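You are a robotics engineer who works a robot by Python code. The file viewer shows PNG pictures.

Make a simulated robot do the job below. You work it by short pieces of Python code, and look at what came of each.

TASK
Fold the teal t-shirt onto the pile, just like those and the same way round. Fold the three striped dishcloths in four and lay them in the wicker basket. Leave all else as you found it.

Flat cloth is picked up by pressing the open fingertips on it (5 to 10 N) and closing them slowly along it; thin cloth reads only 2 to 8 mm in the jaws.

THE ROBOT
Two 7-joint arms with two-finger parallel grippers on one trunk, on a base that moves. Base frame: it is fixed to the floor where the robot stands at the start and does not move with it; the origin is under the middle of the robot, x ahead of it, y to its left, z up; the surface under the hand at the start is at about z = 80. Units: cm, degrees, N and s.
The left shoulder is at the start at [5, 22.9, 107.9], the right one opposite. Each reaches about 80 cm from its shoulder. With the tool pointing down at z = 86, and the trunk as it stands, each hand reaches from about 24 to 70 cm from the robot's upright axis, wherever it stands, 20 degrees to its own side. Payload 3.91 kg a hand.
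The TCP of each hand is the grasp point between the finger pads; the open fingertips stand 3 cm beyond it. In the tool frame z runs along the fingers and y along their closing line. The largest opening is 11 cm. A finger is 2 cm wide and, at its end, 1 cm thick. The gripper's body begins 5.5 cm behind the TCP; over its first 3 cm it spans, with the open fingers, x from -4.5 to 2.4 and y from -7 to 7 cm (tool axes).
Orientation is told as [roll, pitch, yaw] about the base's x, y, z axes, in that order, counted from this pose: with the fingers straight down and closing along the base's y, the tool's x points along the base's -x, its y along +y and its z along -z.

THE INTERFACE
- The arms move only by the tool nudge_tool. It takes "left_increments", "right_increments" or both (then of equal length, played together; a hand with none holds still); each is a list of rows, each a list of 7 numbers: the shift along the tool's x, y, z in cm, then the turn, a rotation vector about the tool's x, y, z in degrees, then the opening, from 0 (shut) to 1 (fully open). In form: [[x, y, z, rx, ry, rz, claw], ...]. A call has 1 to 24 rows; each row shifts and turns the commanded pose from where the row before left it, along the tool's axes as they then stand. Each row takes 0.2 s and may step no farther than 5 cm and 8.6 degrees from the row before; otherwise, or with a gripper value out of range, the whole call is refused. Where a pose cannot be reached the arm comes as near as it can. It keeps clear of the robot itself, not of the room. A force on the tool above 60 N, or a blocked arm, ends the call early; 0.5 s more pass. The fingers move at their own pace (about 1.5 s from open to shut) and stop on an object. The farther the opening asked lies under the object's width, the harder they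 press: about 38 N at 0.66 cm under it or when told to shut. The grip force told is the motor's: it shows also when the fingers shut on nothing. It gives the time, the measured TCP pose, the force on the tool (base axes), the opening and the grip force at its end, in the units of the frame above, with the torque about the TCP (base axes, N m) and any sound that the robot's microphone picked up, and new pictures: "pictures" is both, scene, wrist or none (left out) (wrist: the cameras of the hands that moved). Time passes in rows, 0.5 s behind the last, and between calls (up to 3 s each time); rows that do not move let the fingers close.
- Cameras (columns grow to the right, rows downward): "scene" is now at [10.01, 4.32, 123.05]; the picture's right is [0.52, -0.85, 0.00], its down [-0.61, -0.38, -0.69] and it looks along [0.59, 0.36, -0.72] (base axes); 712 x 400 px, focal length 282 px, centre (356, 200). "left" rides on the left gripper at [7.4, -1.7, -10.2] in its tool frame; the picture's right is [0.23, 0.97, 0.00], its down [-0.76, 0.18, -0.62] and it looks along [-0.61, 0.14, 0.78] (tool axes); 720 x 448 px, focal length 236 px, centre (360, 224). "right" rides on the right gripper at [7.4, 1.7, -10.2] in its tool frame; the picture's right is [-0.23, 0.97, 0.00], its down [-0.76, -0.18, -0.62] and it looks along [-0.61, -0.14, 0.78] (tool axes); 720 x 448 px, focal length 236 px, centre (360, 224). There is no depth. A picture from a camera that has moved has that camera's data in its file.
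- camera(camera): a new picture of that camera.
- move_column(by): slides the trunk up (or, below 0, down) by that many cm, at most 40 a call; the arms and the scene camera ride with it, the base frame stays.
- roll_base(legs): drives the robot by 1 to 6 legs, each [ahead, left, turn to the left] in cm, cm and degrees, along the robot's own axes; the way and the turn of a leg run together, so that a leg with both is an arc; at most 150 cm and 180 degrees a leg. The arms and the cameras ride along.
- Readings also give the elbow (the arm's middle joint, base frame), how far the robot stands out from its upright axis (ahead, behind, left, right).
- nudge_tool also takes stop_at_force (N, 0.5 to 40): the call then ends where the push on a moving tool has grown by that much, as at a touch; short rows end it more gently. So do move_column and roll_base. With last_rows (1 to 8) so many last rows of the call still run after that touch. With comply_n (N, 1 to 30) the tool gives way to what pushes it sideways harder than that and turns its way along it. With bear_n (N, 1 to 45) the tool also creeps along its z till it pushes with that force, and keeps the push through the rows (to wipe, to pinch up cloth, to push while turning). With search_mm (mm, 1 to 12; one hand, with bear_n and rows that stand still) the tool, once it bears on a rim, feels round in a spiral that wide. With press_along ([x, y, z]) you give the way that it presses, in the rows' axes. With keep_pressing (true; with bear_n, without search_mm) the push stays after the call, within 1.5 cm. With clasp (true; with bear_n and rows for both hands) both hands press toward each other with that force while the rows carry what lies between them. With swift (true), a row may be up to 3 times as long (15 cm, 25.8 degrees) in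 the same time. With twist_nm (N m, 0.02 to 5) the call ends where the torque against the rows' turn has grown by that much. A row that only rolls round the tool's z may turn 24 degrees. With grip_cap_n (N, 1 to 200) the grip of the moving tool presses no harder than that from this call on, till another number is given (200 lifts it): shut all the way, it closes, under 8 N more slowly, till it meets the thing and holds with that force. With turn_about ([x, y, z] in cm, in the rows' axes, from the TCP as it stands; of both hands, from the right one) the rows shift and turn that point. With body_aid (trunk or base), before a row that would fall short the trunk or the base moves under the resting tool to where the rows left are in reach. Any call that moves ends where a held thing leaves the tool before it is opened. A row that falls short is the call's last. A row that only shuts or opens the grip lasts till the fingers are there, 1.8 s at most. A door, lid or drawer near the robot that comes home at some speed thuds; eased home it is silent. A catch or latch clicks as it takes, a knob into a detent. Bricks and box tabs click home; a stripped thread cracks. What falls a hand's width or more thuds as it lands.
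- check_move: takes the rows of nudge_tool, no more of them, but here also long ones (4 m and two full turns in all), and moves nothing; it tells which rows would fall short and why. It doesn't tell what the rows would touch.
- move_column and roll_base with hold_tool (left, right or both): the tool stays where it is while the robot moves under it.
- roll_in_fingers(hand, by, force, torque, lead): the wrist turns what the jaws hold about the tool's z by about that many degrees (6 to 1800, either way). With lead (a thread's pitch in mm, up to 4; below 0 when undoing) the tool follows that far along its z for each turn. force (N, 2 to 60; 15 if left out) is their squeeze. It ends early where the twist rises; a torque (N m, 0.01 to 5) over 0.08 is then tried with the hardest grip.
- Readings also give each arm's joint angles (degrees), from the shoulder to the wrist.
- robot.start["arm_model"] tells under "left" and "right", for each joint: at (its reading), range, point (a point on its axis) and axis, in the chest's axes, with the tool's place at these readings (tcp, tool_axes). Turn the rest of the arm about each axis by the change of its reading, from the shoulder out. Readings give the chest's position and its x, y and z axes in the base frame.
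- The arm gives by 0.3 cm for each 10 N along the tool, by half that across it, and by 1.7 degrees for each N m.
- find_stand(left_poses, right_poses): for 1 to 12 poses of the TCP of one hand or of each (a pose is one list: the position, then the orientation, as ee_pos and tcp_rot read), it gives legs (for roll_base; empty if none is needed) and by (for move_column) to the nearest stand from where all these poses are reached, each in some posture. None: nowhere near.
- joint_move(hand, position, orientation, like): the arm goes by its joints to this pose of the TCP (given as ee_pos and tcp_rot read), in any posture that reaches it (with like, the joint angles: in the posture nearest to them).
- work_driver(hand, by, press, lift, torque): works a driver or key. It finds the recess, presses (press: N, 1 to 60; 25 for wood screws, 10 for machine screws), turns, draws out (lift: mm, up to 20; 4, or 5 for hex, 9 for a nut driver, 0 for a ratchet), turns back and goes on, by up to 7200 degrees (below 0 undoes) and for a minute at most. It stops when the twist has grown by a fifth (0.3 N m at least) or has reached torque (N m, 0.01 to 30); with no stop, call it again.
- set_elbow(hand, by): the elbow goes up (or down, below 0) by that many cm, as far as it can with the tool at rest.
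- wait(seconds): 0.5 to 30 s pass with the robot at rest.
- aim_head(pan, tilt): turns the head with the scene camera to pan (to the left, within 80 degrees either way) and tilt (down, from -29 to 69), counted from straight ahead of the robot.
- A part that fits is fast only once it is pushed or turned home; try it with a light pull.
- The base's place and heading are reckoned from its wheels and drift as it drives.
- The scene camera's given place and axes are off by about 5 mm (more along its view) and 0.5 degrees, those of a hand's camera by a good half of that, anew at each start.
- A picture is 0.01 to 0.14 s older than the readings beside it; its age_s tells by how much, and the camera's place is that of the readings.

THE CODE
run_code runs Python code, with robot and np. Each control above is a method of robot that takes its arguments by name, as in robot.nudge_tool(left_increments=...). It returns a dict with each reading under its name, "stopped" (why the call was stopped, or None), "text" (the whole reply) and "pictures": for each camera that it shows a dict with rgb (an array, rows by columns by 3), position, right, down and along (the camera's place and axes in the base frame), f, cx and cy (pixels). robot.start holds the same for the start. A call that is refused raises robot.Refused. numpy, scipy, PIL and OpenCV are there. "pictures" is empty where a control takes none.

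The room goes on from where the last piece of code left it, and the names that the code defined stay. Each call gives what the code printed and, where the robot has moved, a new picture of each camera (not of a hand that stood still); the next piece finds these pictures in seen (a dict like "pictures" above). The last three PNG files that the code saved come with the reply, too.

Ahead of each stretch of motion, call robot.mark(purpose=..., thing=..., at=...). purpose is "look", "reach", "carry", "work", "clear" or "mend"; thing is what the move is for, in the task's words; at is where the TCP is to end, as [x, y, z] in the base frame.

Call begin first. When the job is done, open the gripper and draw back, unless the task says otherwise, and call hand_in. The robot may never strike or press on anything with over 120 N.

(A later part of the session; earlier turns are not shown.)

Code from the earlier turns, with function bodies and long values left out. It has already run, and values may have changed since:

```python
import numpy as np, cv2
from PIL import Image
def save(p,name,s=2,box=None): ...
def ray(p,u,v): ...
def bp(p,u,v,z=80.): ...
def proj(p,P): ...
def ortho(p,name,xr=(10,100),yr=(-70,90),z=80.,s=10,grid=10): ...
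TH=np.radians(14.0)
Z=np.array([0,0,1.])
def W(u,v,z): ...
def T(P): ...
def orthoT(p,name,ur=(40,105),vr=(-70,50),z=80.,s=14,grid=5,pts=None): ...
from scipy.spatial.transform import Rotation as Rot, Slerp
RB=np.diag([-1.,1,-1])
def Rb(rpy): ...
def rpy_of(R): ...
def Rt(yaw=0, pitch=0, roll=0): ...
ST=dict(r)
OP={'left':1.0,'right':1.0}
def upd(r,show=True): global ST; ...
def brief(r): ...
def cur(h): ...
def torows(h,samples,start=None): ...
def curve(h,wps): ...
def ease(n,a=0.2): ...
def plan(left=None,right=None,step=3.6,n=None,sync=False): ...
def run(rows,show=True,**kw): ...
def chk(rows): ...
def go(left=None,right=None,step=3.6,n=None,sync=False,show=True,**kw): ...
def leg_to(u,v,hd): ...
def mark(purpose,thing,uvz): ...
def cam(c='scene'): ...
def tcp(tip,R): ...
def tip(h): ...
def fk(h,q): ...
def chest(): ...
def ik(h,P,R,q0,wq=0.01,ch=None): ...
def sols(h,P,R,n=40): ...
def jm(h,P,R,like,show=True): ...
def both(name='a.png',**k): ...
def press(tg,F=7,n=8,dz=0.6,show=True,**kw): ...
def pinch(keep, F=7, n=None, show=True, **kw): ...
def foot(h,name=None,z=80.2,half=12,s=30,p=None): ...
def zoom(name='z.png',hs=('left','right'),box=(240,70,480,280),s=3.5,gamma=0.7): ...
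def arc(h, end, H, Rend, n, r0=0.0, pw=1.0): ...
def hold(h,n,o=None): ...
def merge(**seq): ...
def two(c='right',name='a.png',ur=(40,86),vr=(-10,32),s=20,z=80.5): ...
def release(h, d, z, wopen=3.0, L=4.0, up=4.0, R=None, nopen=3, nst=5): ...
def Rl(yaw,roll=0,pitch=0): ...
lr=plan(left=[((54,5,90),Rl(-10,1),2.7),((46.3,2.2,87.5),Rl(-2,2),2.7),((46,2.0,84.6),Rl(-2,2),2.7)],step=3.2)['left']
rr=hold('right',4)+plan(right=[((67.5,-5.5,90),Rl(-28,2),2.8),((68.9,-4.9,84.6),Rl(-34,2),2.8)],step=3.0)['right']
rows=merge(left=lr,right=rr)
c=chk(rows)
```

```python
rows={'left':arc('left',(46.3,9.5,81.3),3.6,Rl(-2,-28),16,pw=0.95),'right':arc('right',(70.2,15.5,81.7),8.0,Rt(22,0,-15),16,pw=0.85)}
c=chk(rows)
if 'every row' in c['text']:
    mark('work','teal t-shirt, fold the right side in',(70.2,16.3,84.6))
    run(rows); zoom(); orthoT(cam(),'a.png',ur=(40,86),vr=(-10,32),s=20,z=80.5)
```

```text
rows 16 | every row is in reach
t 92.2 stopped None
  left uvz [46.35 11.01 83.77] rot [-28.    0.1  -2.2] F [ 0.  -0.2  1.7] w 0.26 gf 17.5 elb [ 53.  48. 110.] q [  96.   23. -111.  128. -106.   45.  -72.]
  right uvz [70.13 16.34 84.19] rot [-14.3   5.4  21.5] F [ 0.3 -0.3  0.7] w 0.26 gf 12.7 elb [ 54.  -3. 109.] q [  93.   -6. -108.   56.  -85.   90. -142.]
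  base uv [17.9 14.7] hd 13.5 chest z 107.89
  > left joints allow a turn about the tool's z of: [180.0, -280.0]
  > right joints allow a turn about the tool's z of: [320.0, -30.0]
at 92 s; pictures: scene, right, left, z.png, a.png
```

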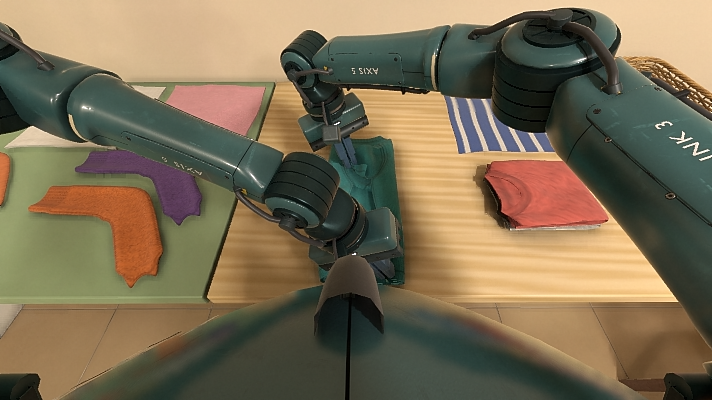

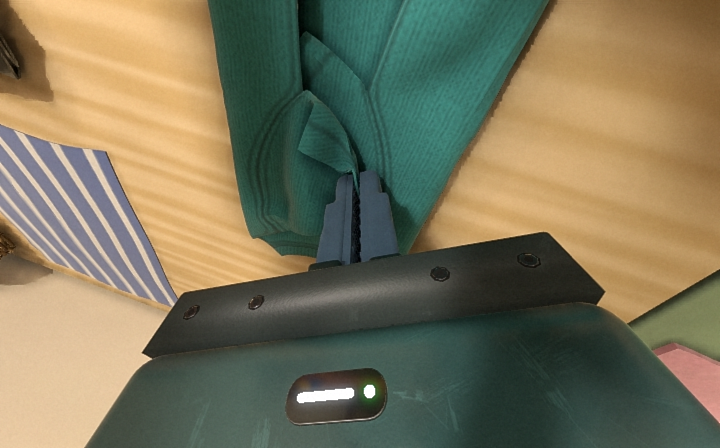

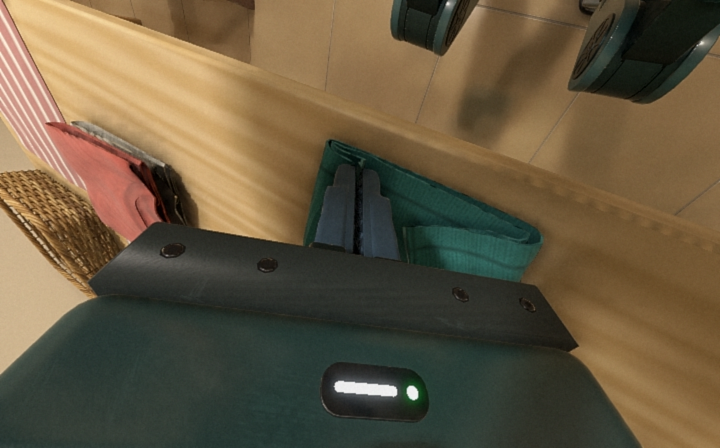

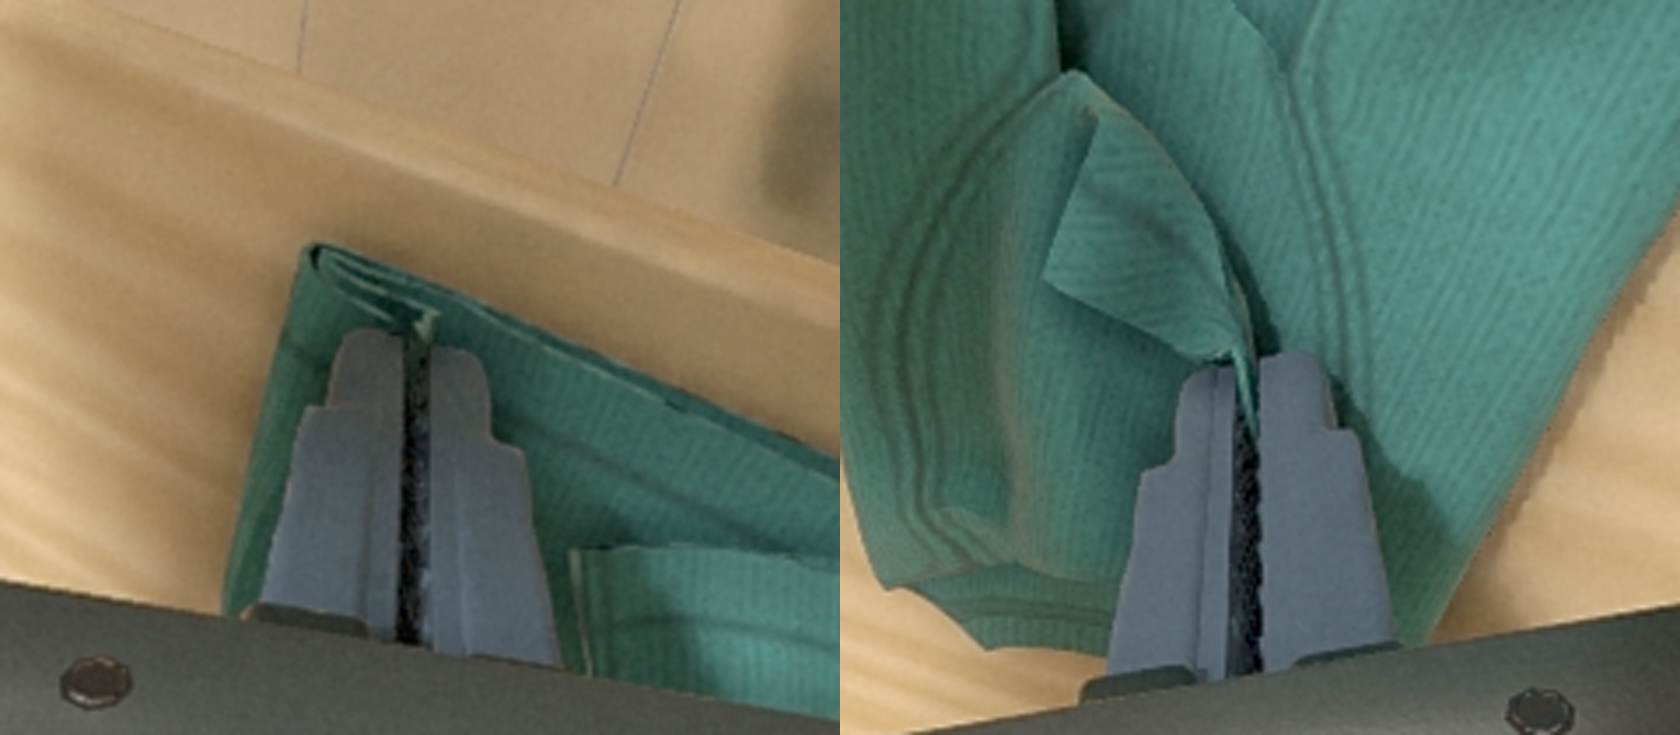

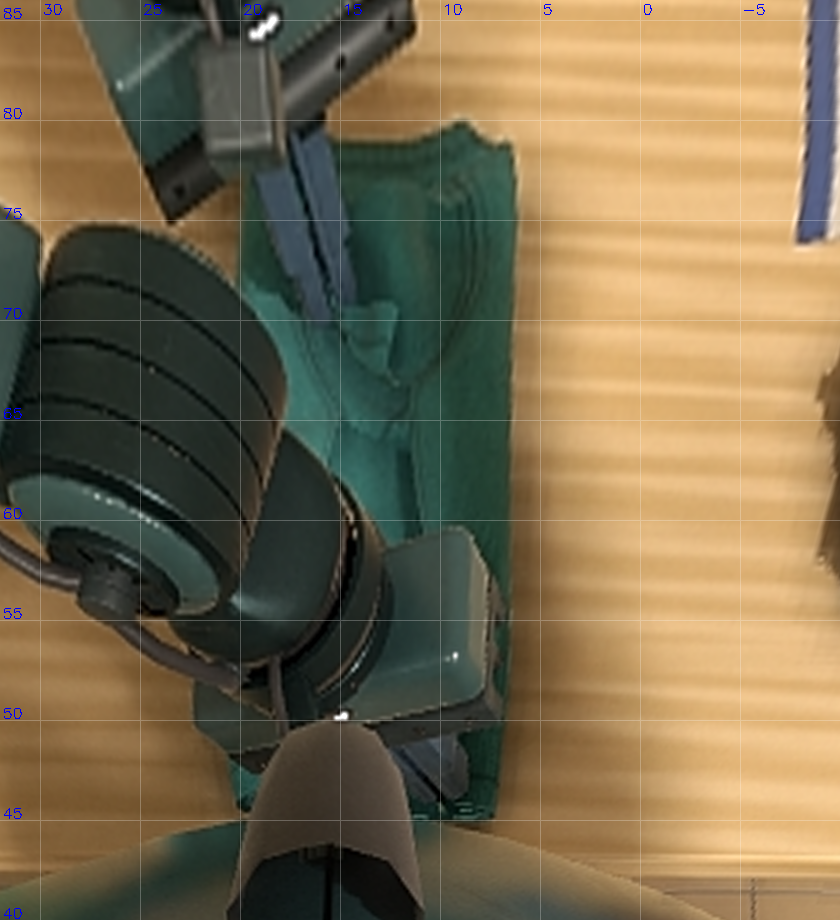

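```python
def S_(t,R,w): return (W(*t)-3*R[:,2],R,w/11)
ls=[S_((46.3,9.9,81.55),Rl(-2,-22),1.1),S_((46.3,10.3,81.7),Rl(-2,-15),1.9),S_((46.3,10.7,81.7),Rl(-2,-8),2.6),S_((46.3,11.5,81.55),Rl(-2,-2),2.6),S_((46.3,12.4,81.5),Rl(-2,0),2.6),S_((46.3,13.3,81.6),Rl(-2,0),2.6),S_((46.3,14.1,82.5),Rl(-2,0),2.6),S_((46.3,15,84),Rl(-2,0),2.6),S_((46.3,16,86),Rl(-2,0),2.6),S_((46.3,16.5,87),Rl(-2,0),2.6)]
rs=[S_((70.2,15.6,81.9),Rt(21,0,-12),1.2),S_((70.1,15.6,82.5),Rt(19,0,-8),2.3),S_((69.9,15.2,83.1),Rt(16,0,-3),3.4),S_((69.5,14.7,83.3),Rt(13,0,2),4.5),S_((69.2,14.3,83.2),Rt(11,0,6),5.5),S_((69.1,14.0,82.9),Rt(10,0,8),6)]
rows=merge(left=torows('left',ls),right=torows('right',rs))
c=chk(rows)
if 'every row' in c['text']:
    mark('clear','teal t-shirt, right flap',(69.1,13.6,85.9))
    run(rows); zoom(); both(half=9,s=40,z=81)
```

```text
rows 10 | every row is in reach
t 94.5 stopped None
  left uvz [46.32 16.5  89.95] rot [-0.1 -0.2 -2.1] F [0.  0.  0.3] w 2.63 gf 0.1 elb [ 52.  44. 119.] q [ 112.   16. -106.  126.  -78.   70.  -77.]
  right uvz [69.25 13.54 85.89] rot [ 8.  -1.   9.8] F [ 0.5  0.2 -0.1] w 6.03 gf 0.0 elb [ 53. -14. 109.] q [  92.   15.  -99.   77.  -82.   75. -130.]
  base uv [17.9 14.7] hd 13.5 chest z 107.9
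  > left joints allow a turn about the tool's z of: [90.0, -300.0]
  > right joints allow a turn about the tool's z of: [320.0, -40.0]
at 95 s; pictures: scene, right, left, z.png, a.png
```

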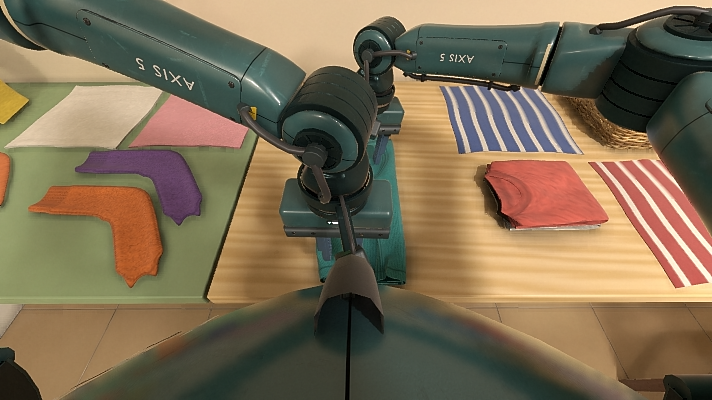

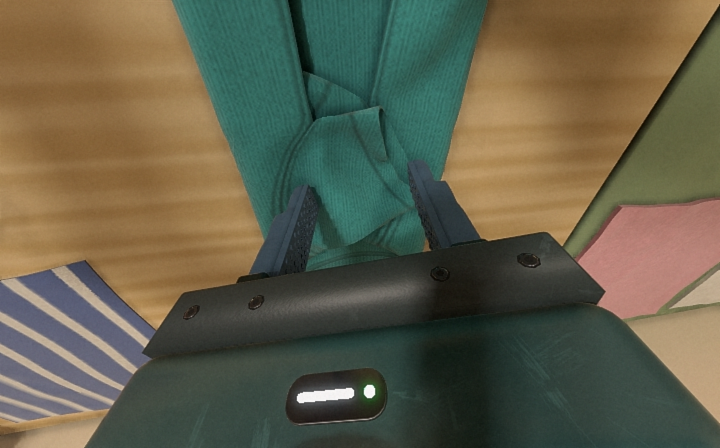

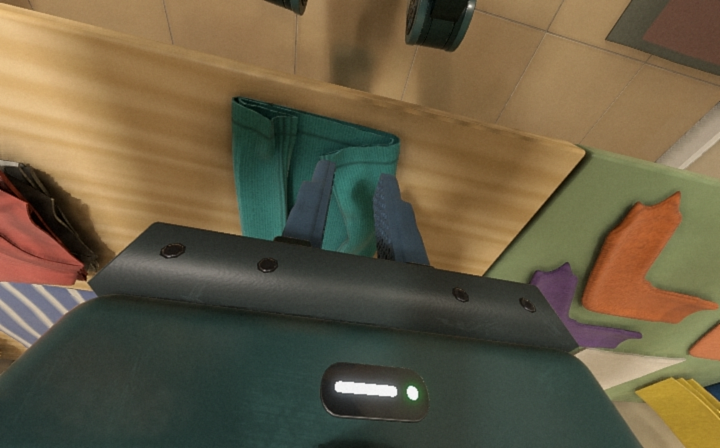

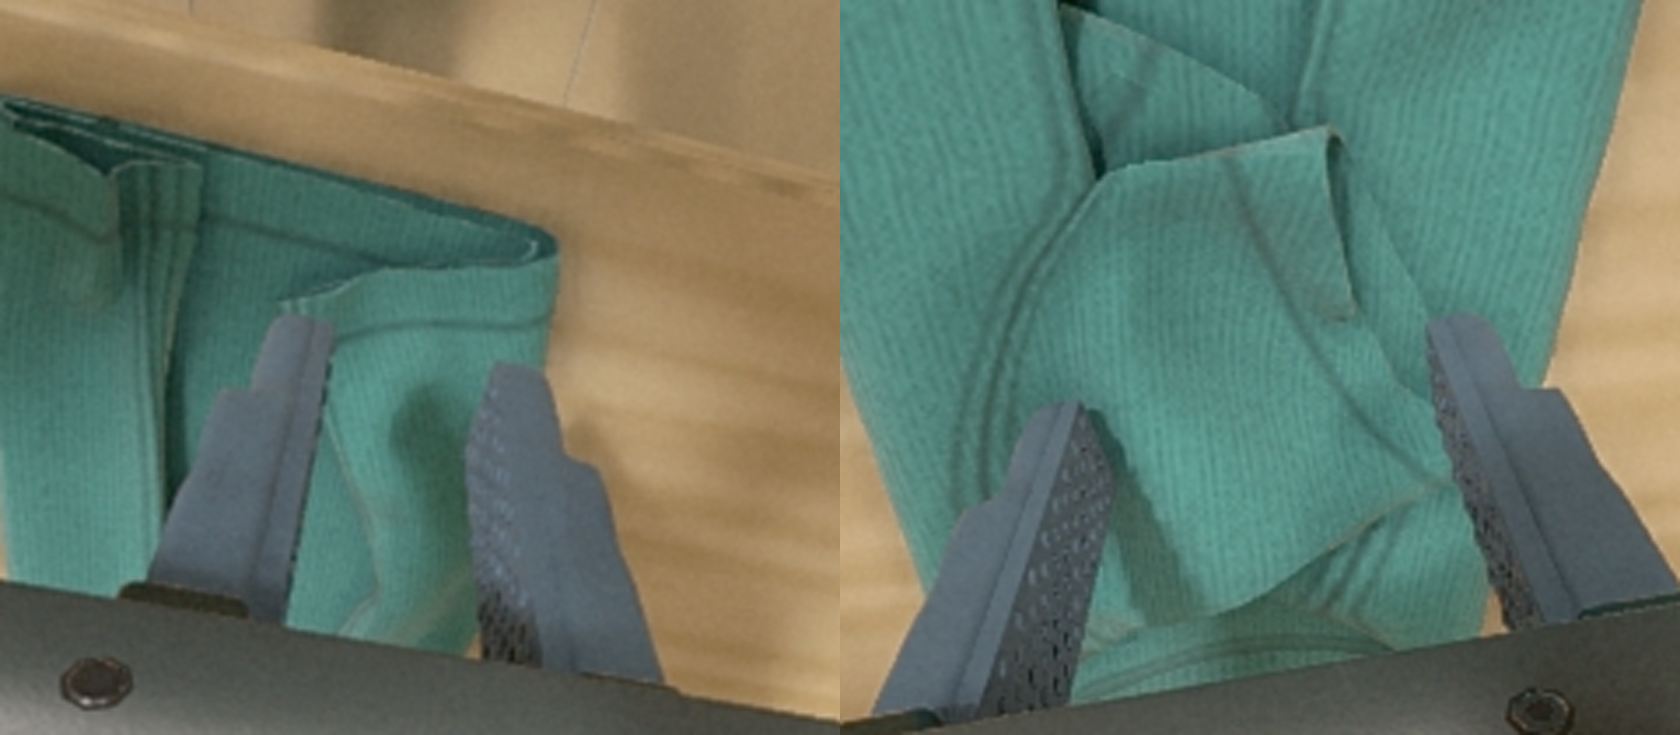

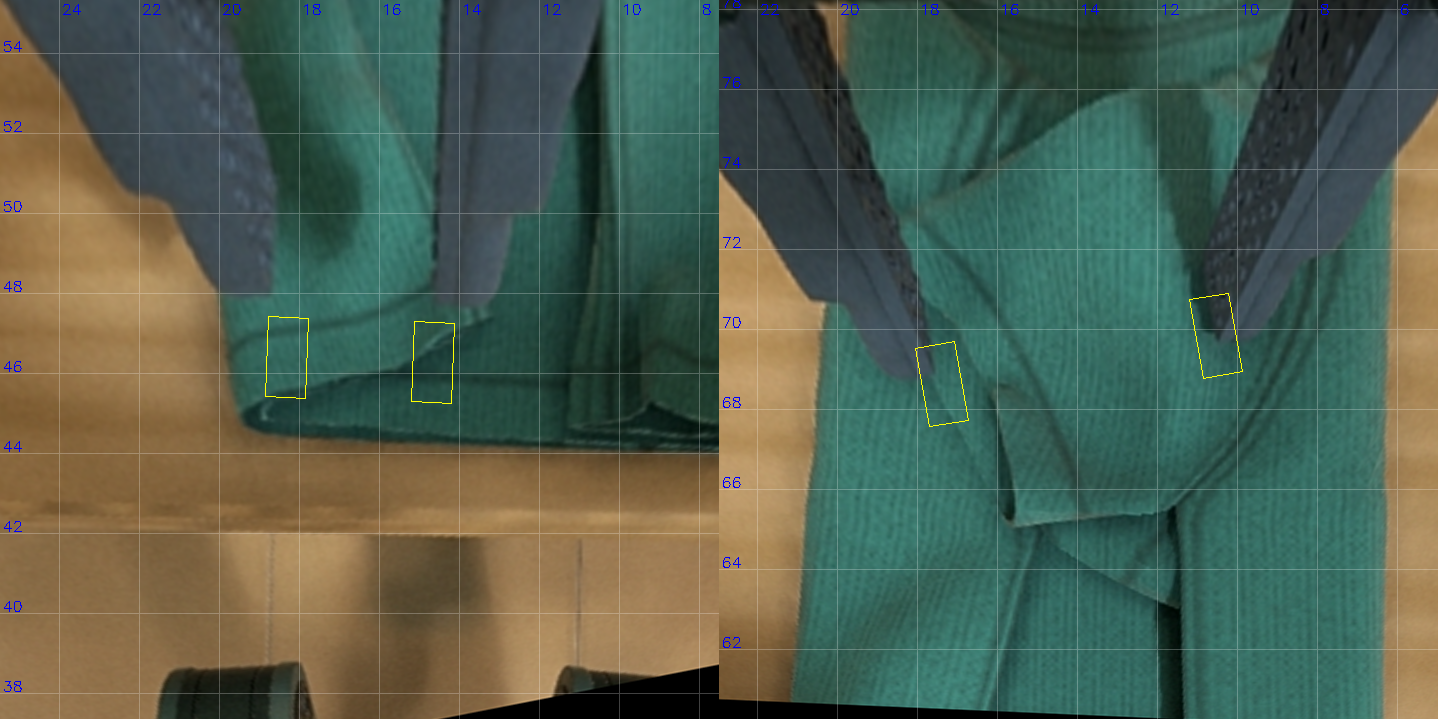

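```python
RL=Rt(90,-6,-33); RR=Rt(-90,-6,33)
lr=plan(left=[(tcp((46.3,21,87),Rt(45,-3,-20)),Rt(45,-3,-20),3.2),(tcp((46.3,19,85),Rt(85,-6,-33)),Rt(85,-6,-33),3.2),(tcp((46.3,17.8,82.6),RL),RL,3.2)],step=4.2)['left']
rr=plan(right=[(tcp((67,10,87),Rt(0,0,12)),Rt(0,0,12),5),(tcp((56,4,88),Rt(-50,-3,27)),Rt(-50,-3,27),3.2),(tcp((47.5,7.5,85),Rt(-87,-6,33)),Rt(-87,-6,33),3.2),(tcp((46.2,9.8,82.6),RR),RR,3.2)],step=4.2)['right']
rows=merge(left=lr,right=rr)
c=chk(rows)
```

```text
rows 17 | every row is in reach
at 95 s; pictures: scene
```

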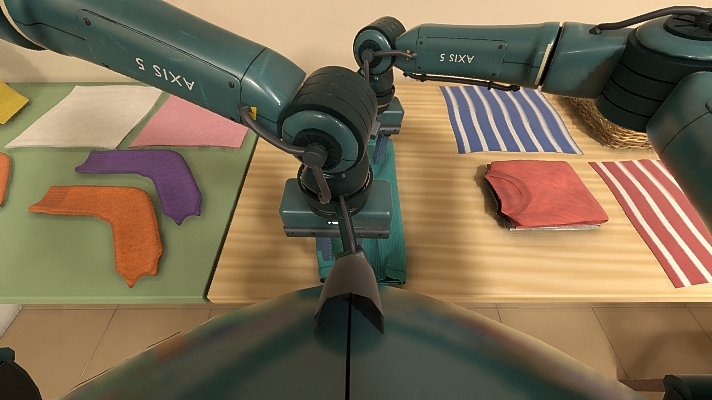

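```python
mark('reach','teal t-shirt, hem',tcp((46.3,17.8,82.6),RL))
run(rows); print(tip('left'),tip('right')); both(half=9,s=40,z=80.6)
```

```text
t 98.3 stopped None
  left uvz [46.07 19.44 85.07] rot [-6.9 32.8 86.6] F [0.2 0.3 0.5] w 3.26 gf 0.1 elb [ 46.  59. 109.] q [  95.   46. -113.  142. -117.   44.   13.]
  right uvz [45.81  8.23 85.14] rot [  7.3  32.6 -85.9] F [ 0.   0.1 -0.3] w 3.15 gf 0.1 elb [ 43. -32. 106.] q [  86.   53. -104.  143. -113.   49.    3.]
  base uv [17.9 14.7] hd 13.5 chest z 107.78
  > left joints allow a turn about the tool's z of: [240.0, -170.0]
  > right joints allow a turn about the tool's z of: [180.0, -210.0]
[46.33599907 17.80980965 82.566564  ] [46.07779985  9.85789847 82.63312845]
at 98 s; pictures: scene, right, left, a.png
```

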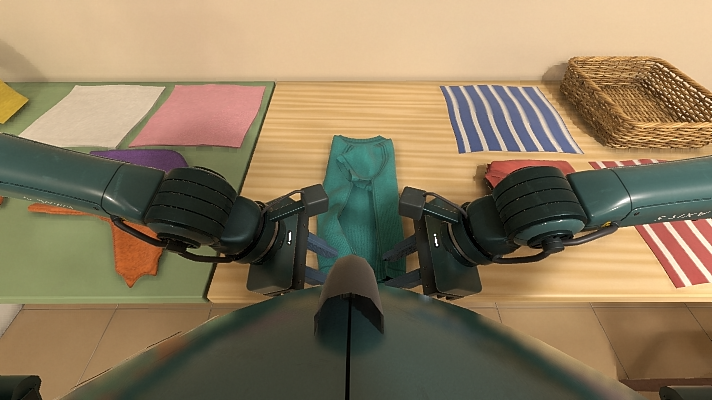

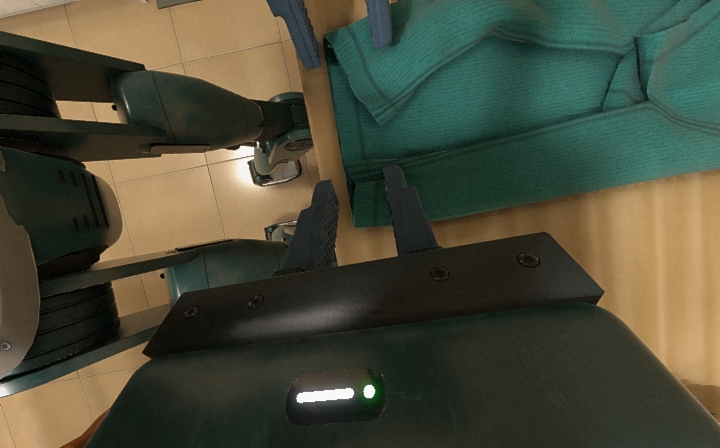

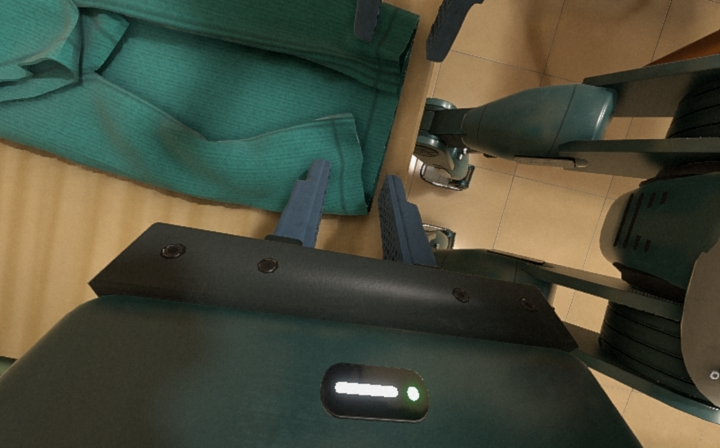

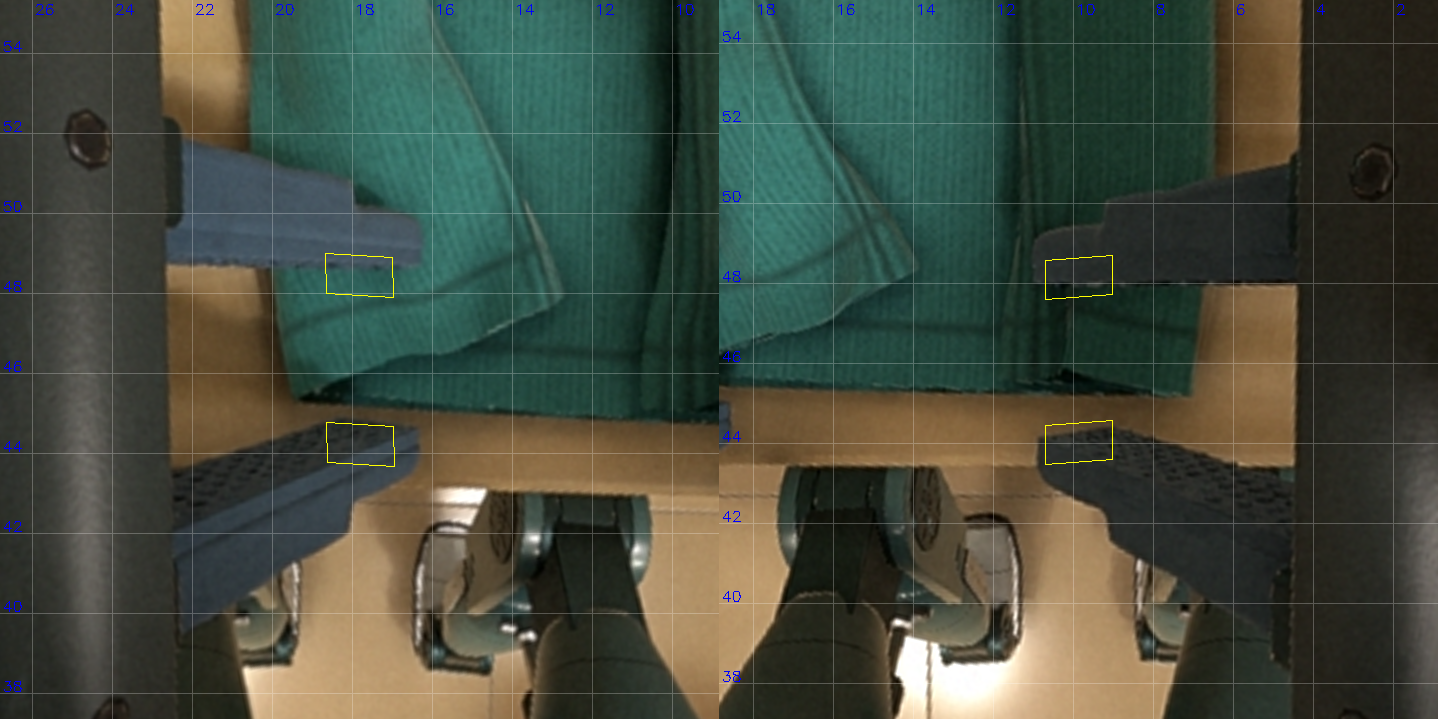

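```python
def downdir(h): return [float(x) for x in cur(h)[1].T@np.array([0,0,-1.])]
def press(tg,F=7,n=8,dz=0.6,show=True,**kw):
    rows={}
    for h,uv in tg.items():
        p,R=cur(h); t=tip(h); D=W(uv[0]-t[0],uv[1]-t[1],-dz) if uv is not None else -dz*Z
        rows[h]=torows(h,[(p+D*min(1,(i+1)/2),R,OP[h]) for i in range(n)])
    return run(rows,show,bear_n=F,**kw)
print(downdir('left'),downdir('right'))
mark('work','teal t-shirt, pinch the hem',(47.2,19.5,83.5))
PA=[-0.545,0,0.839]
press({'left':(46.0,17.9),'right':(46.3,9.8)},F=6,n=7,dz=1.0,press_along=PA); print(tip('left'),tip('right'))
r=pinch({'left':(1,0),'right':(1,0)},F=6,press_along=PA); print(tip('left'),tip('right'))
zoom(box=(240,20,480,260))
```

```text
[-0.54170821028274, 0.1009830145739477, 0.8344786670010378] [-0.5387707850068633, -0.10704588409098276, 0.8356238507380391]
t 99.8 stopped None
  left uvz [45.73 19.52 83.55] rot [-6.8 32.9 86.5] F [-0.5  1.6  6.7] w 3.26 gf 0.2 elb [ 46.  59. 108.] q [  92.   46. -114.  142. -121.   44.   14.]
  right uvz [46.13  8.13 83.4 ] rot [  7.4  32.8 -85.8] F [ 0.6 -0.9  8.1] w 3.11 gf 0.0 elb [ 43. -32. 105.] q [  83.   53. -106.  141. -116.   47.    2.]
  base uv [17.9 14.7] hd 13.5 chest z 107.8
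  > left joints allow a turn about the tool's z of: [240.0, -210.0]
  > right joints allow a turn about the tool's z of: [180.0, -220.0]
[45.98565155 17.87994099 81.0488593 ] [46.39488549  9.76785522 80.89930302]
t 102.5 stopped None
  left uvz [47.1  19.47 83.61] rot [-7.  32.9 86.1] F [-1.5  0.4  5.3] w 0.33 gf 39.1 elb [ 46.  59. 108.] q [  92.   46. -114.  139. -117.   42.   10.]
  right uvz [47.51  8.15 83.42] rot [  7.7  33.1 -85.6] F [-0.7  1.2  4.8] w 0.48 gf 38.3 elb [ 43. -32. 105.] q [  84.   53. -105.  139. -114.   46.   -1.]
  base uv [17.9 14.7] hd 13.5 chest z 107.8
  > left joints allow a turn about the tool's z of: [230.0, -210.0]
  > right joints allow a turn about the tool's z of: [180.0, -210.0]
[47.35499105 17.83538038 81.1099156 ] [47.78865314  9.79731036 80.92950448]
at 102 s; pictures: scene, right, left, z.png
```

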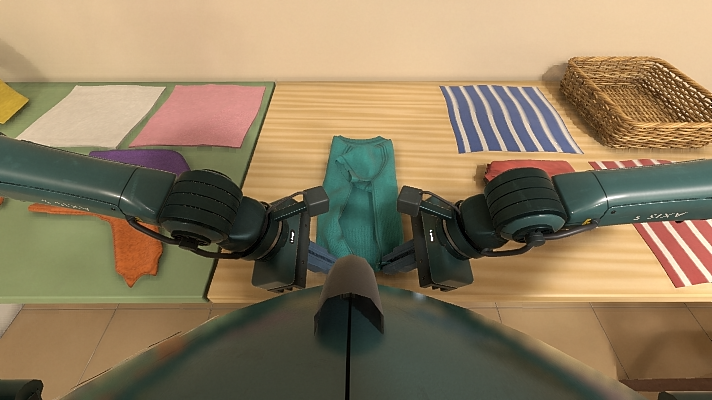

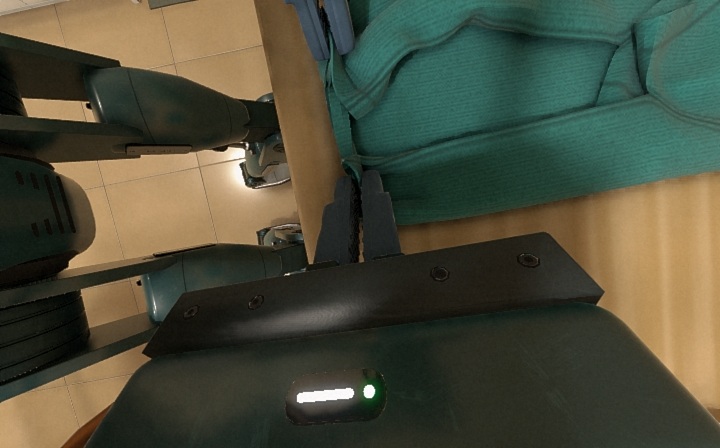

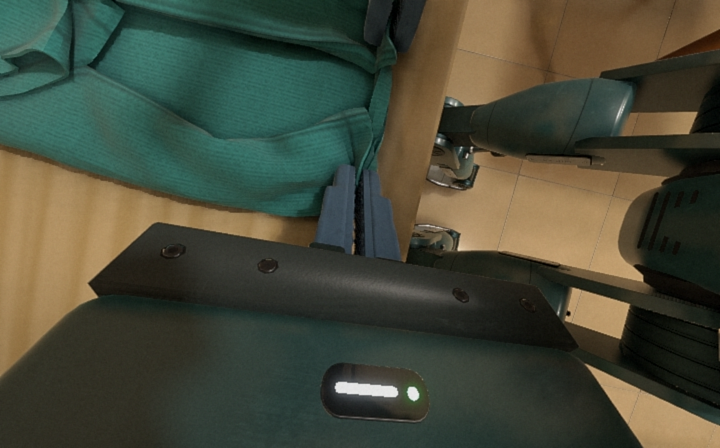

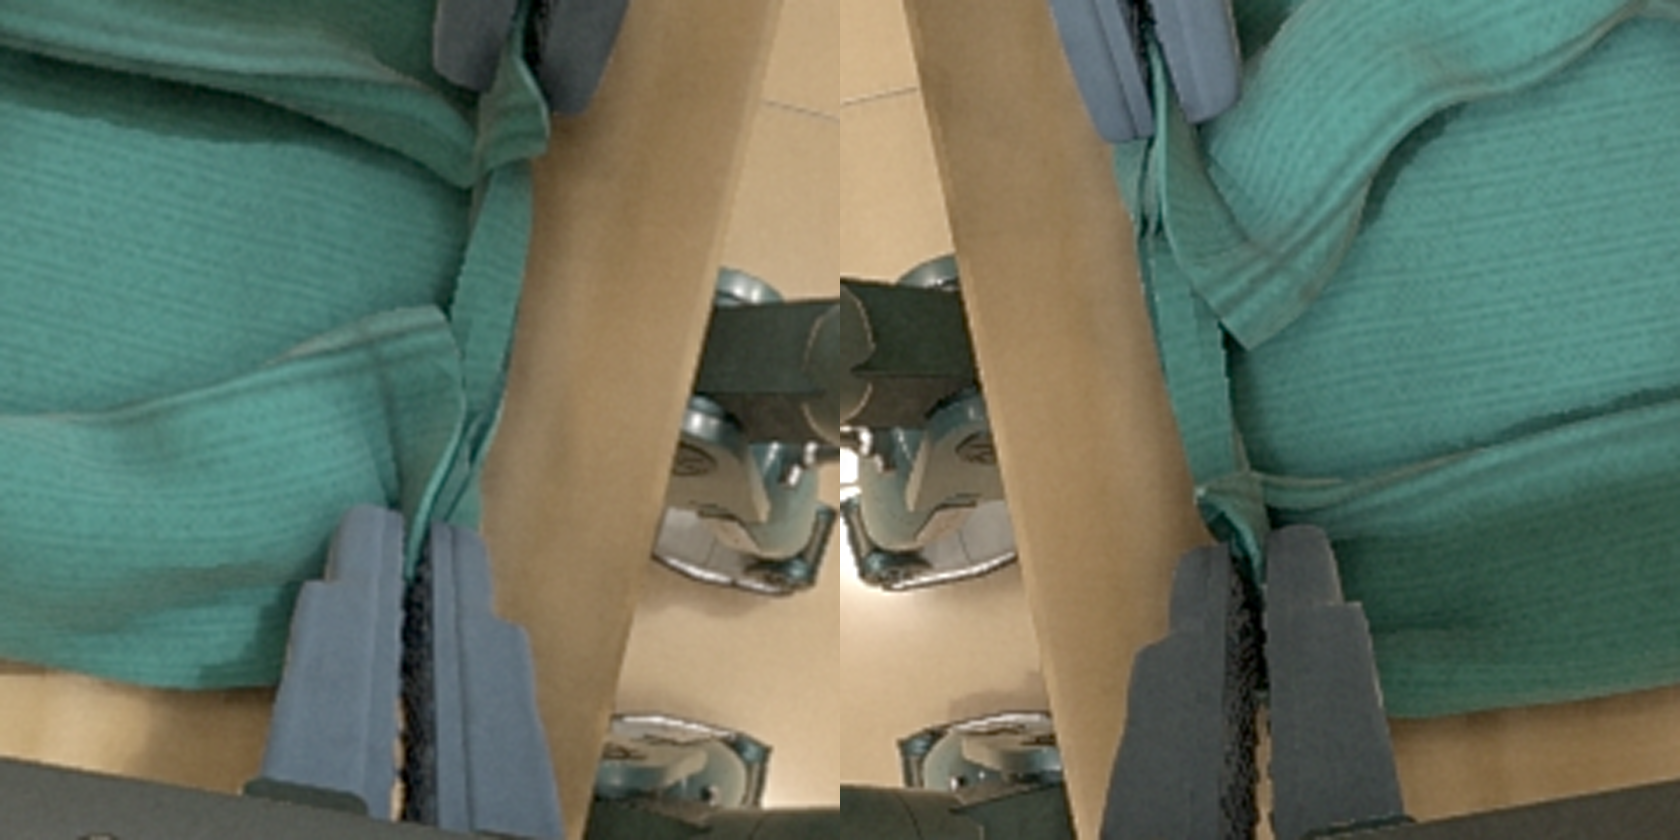

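```python
rows={'left':arc('left',(75.9,16.8,82.9),10.0,Rt(88,13,-33),22,pw=0.75),'right':arc('right',(76.2,8.8,82.8),10.0,Rt(-92,13,33),22,pw=0.75)}
c=chk(rows)
if 'every row' in c['text']:
    mark('work','teal t-shirt, fold in half',tcp((75.9,16.8,82.9),Rt(88,13,-33)))
    run(rows); print(tip('left'),tip('right')); zoom(box=(120,20,600,260),s=1.8); orthoT(cam(),'a.png',ur=(50,90),vr=(-8,32),s=22,z=81)
```

```text
rows 22 | every row is in reach
t 107.3 stopped None
  left uvz [76.51 18.59 85.17] rot [14.  32.6 96.5] F [-0.1 -0.6 -0.1] w 0.33 gf 38.4 elb [ 54.  43. 105.] q [ 85.  14. -96.  45. -53.  75. -63.]
  right uvz [76.84  7.08 84.95] rot [ -16.6   30.9 -100.8] F [-0.4  0.8  0. ] w 0.44 gf 38.3 elb [ 53. -15. 104.] q [ 83.  16. -91.  43. -58.  80. -62.]
  base uv [17.9 14.7] hd 13.5 chest z 107.8
  > left joints allow a turn about the tool's z of: [110.0, -250.0]
  > right joints allow a turn about the tool's z of: [250.0, -110.0]
[75.96710558 16.95229708 82.71771612] [76.27044054  8.69299947 82.48309109]
at 107 s; pictures: scene, right, left, z.png, a.png
```

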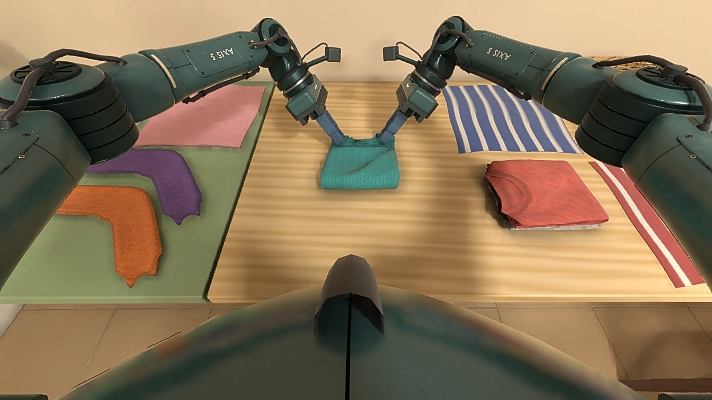

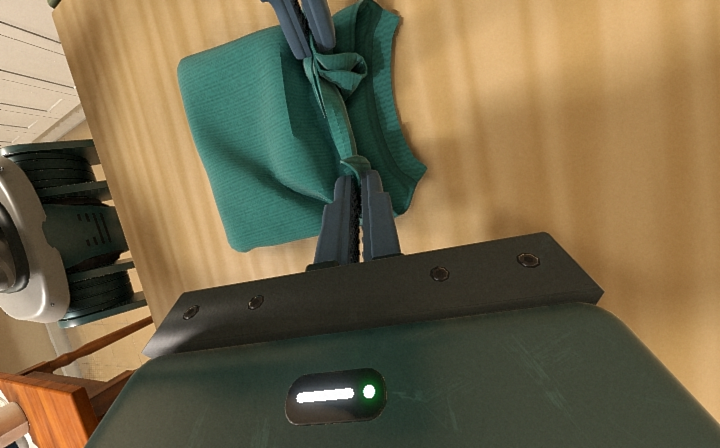

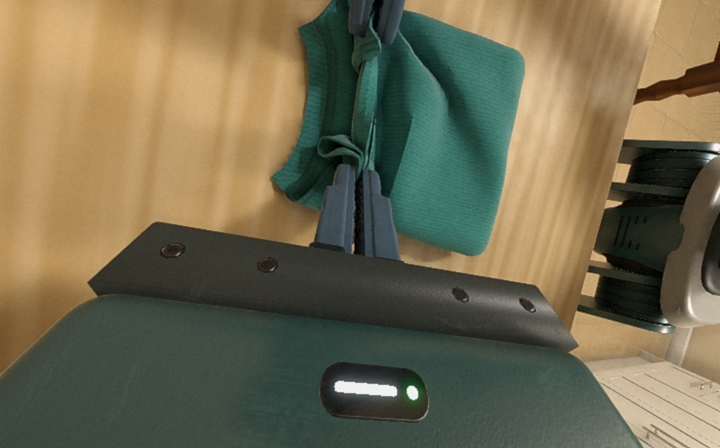

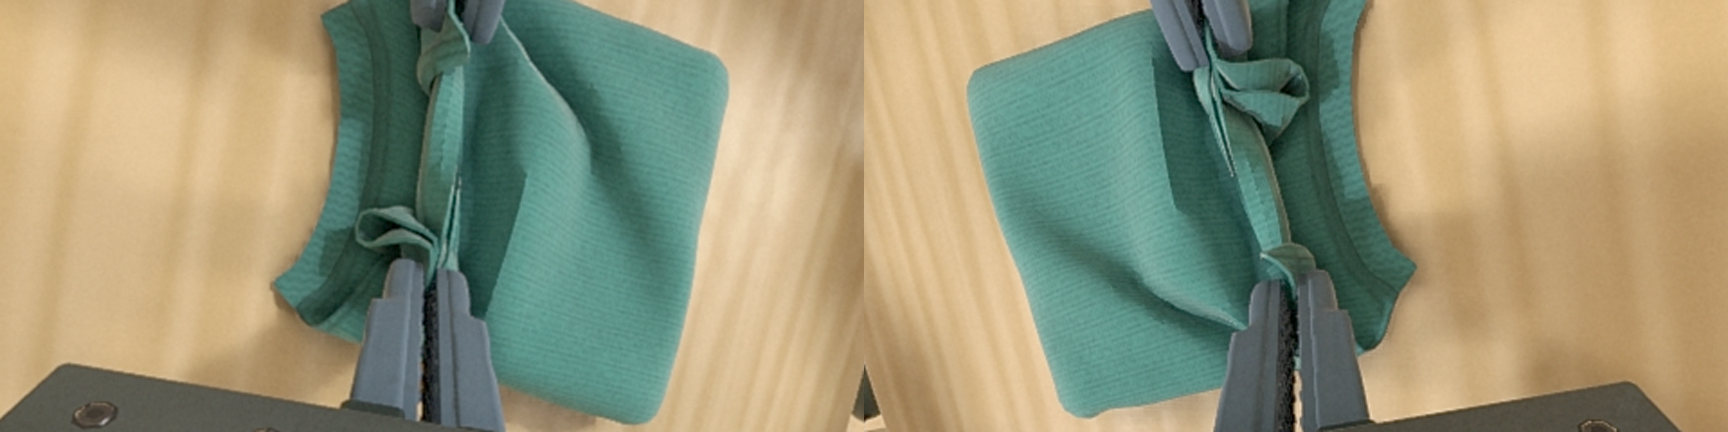

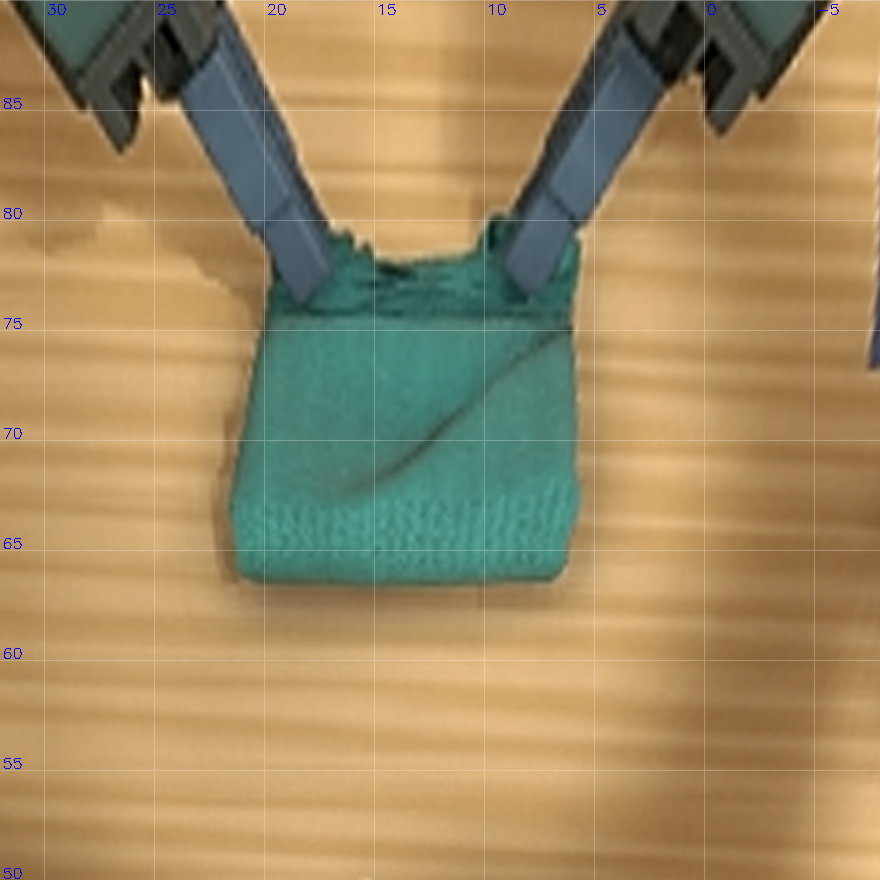

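```python
Image.fromarray(np.hstack([orthoT(cam(c),None,ur=(58,86),vr=(0,27),s=32,z=81,grid=2) for c in('left','right')])).save('a.png')
zoom('b.png',box=(260,20,460,220),s=4.3)
```

```text
at 107 s; pictures: a.png, b.png
```

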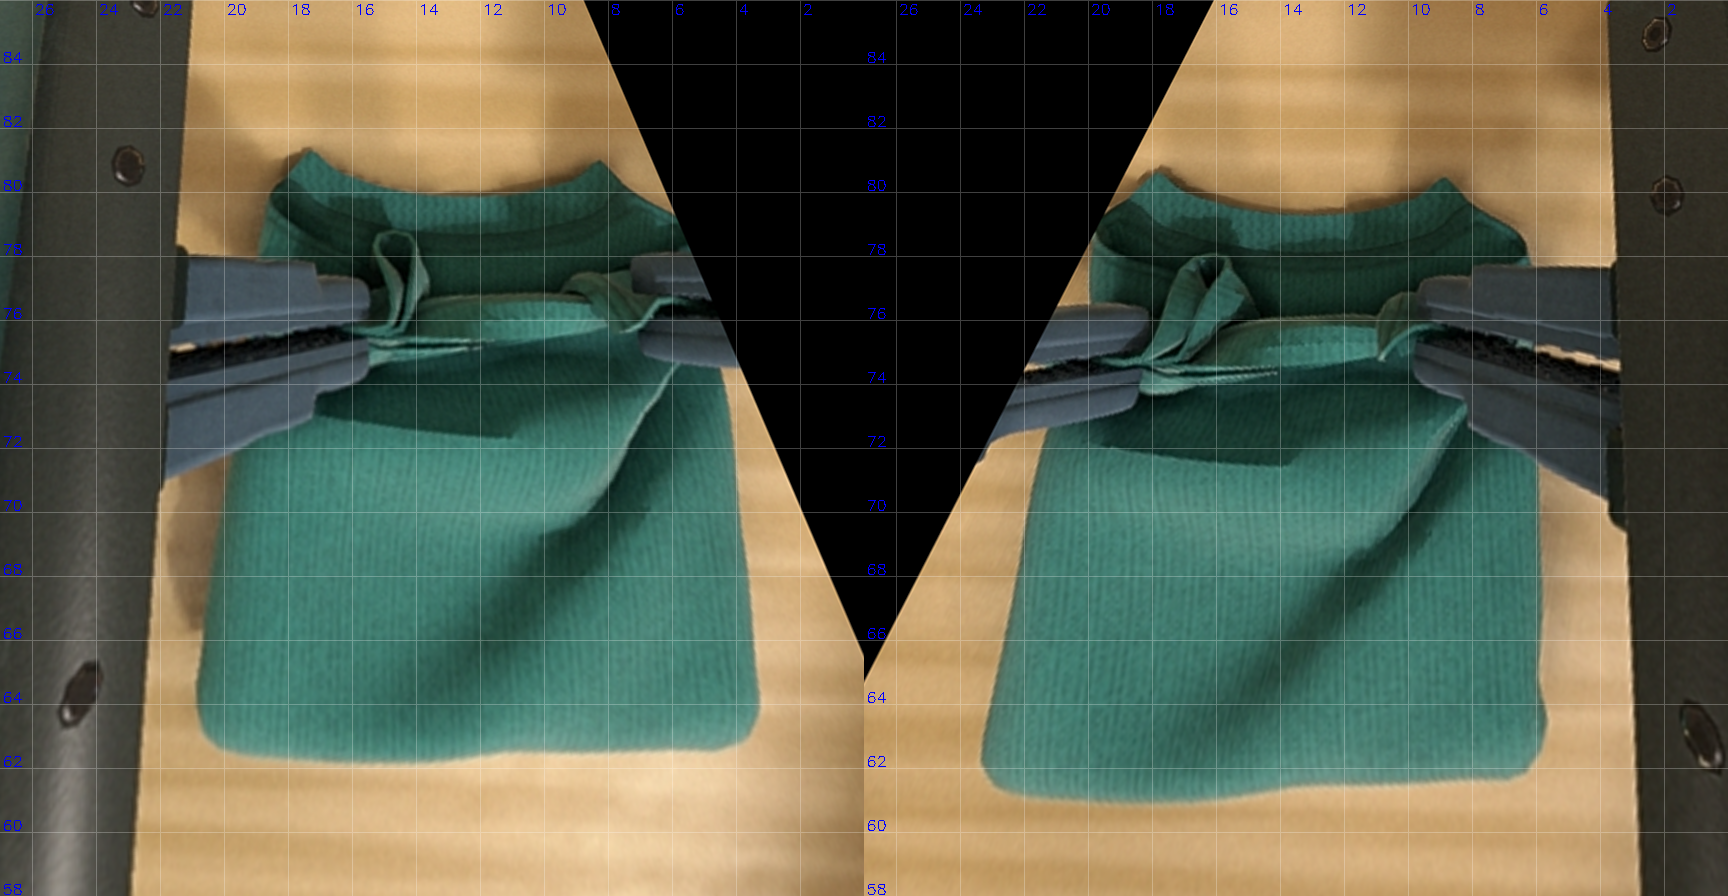

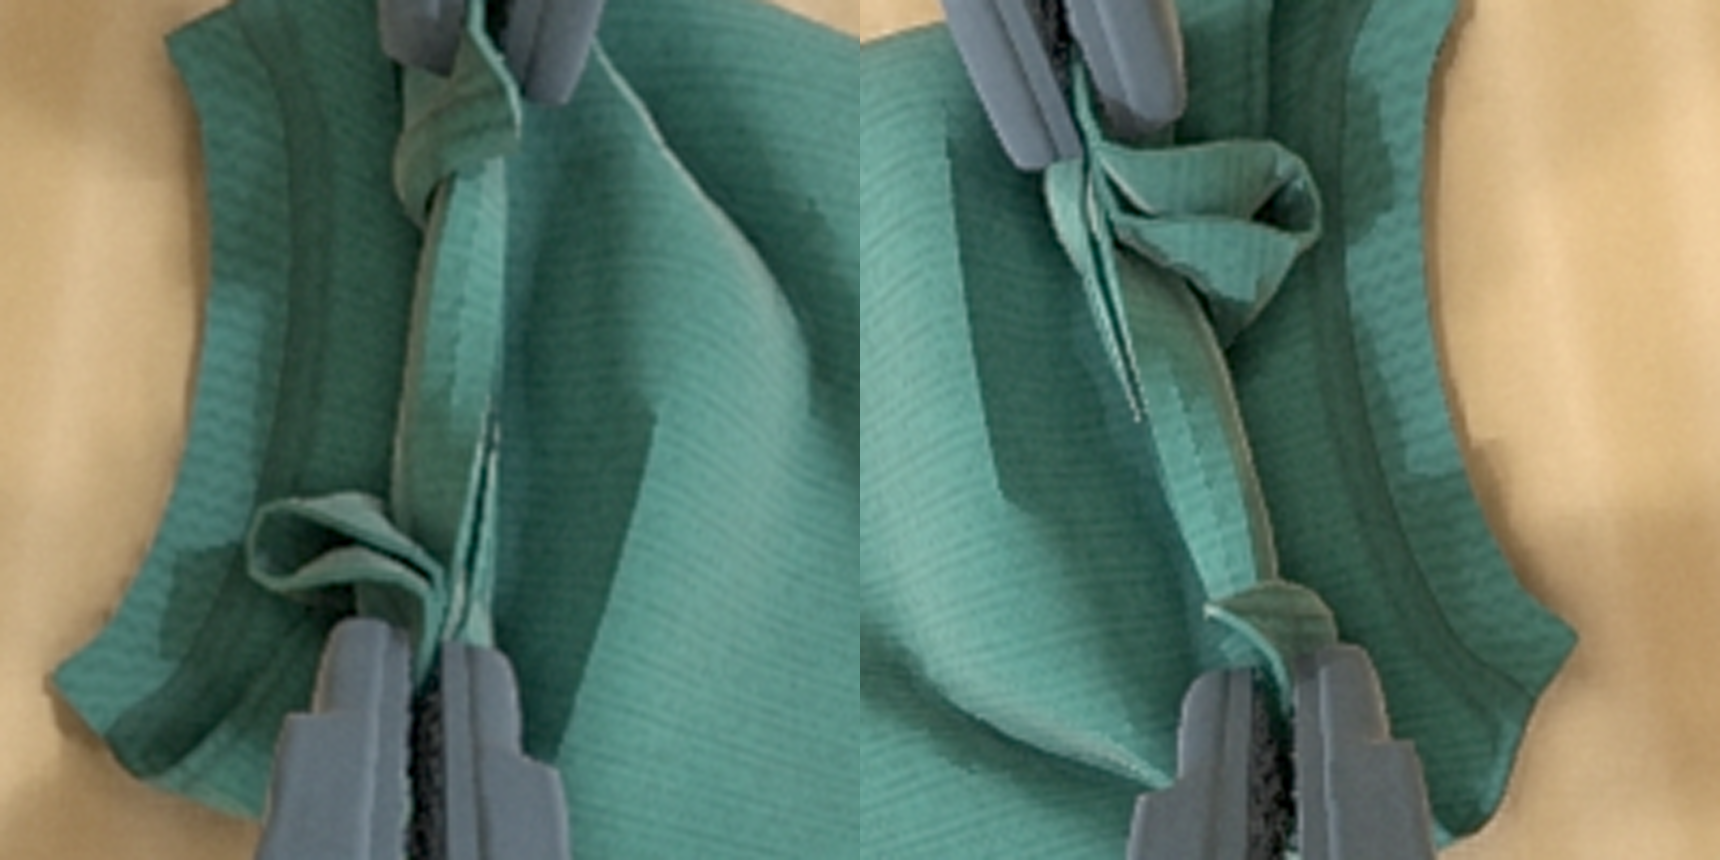

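```python
def rel2(h,yaw,roll,z0):
    t=tip(h); sm=[]
    for du,dz,p,w in((0.4,0,9,1.2),(0.8,0.05,5,2.0),(1.2,0.05,1,2.8),(2.0,-0.05,-2,2.8),(2.8,-0.1,-4,2.8),(3.6,-0.1,-5,2.8),(4.3,0.3,-6,2.8),(4.7,1.5,-6,2.8),(4.6,3.2,-6,2.8),(4,5,-6,2.8)):
        sm.append(S_((t[0]+du,t[1],z0+dz),Rt(yaw,p,roll),w))
    return torows(h,sm)
rows={'left':rel2('left',88,-33,82.7),'right':rel2('right',-92,33,82.55)}
c=chk(rows)
if 'every row' in c['text']:
    mark('clear','teal t-shirt, hem',(79.7,18.6,90.2))
    run(rows); Image.fromarray(np.hstack([orthoT(cam(c),None,ur=(58,86),vr=(0,27),s=21,z=81,grid=2) for c in('left','right','scene')])).save('a.png')
```

```text
rows 10 | every row is in reach
t 109.8 stopped None
  left uvz [79.77 18.63 90.04] rot [-8.3 32.2 83.5] F [0.  0.1 0.3] w 2.77 gf 0.1 elb [ 53.  46. 108.] q [ 91.  19. -96.  56. -61.  62. -63.]
  right uvz [80.03  7.   89.94] rot [  5.8  33.3 -88.5] F [ 0.2  0.5 -0.4] w 2.77 gf 0.0 elb [ 52. -18. 107.] q [ 87.  22. -89.  56. -65.  67. -63.]
  base uv [17.9 14.7] hd 13.5 chest z 108.15
  > left joints allow a turn about the tool's z of: [110.0, -260.0]
  > right joints allow a turn about the tool's z of: [260.0, -110.0]
at 110 s; pictures: scene, right, left, a.png
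```

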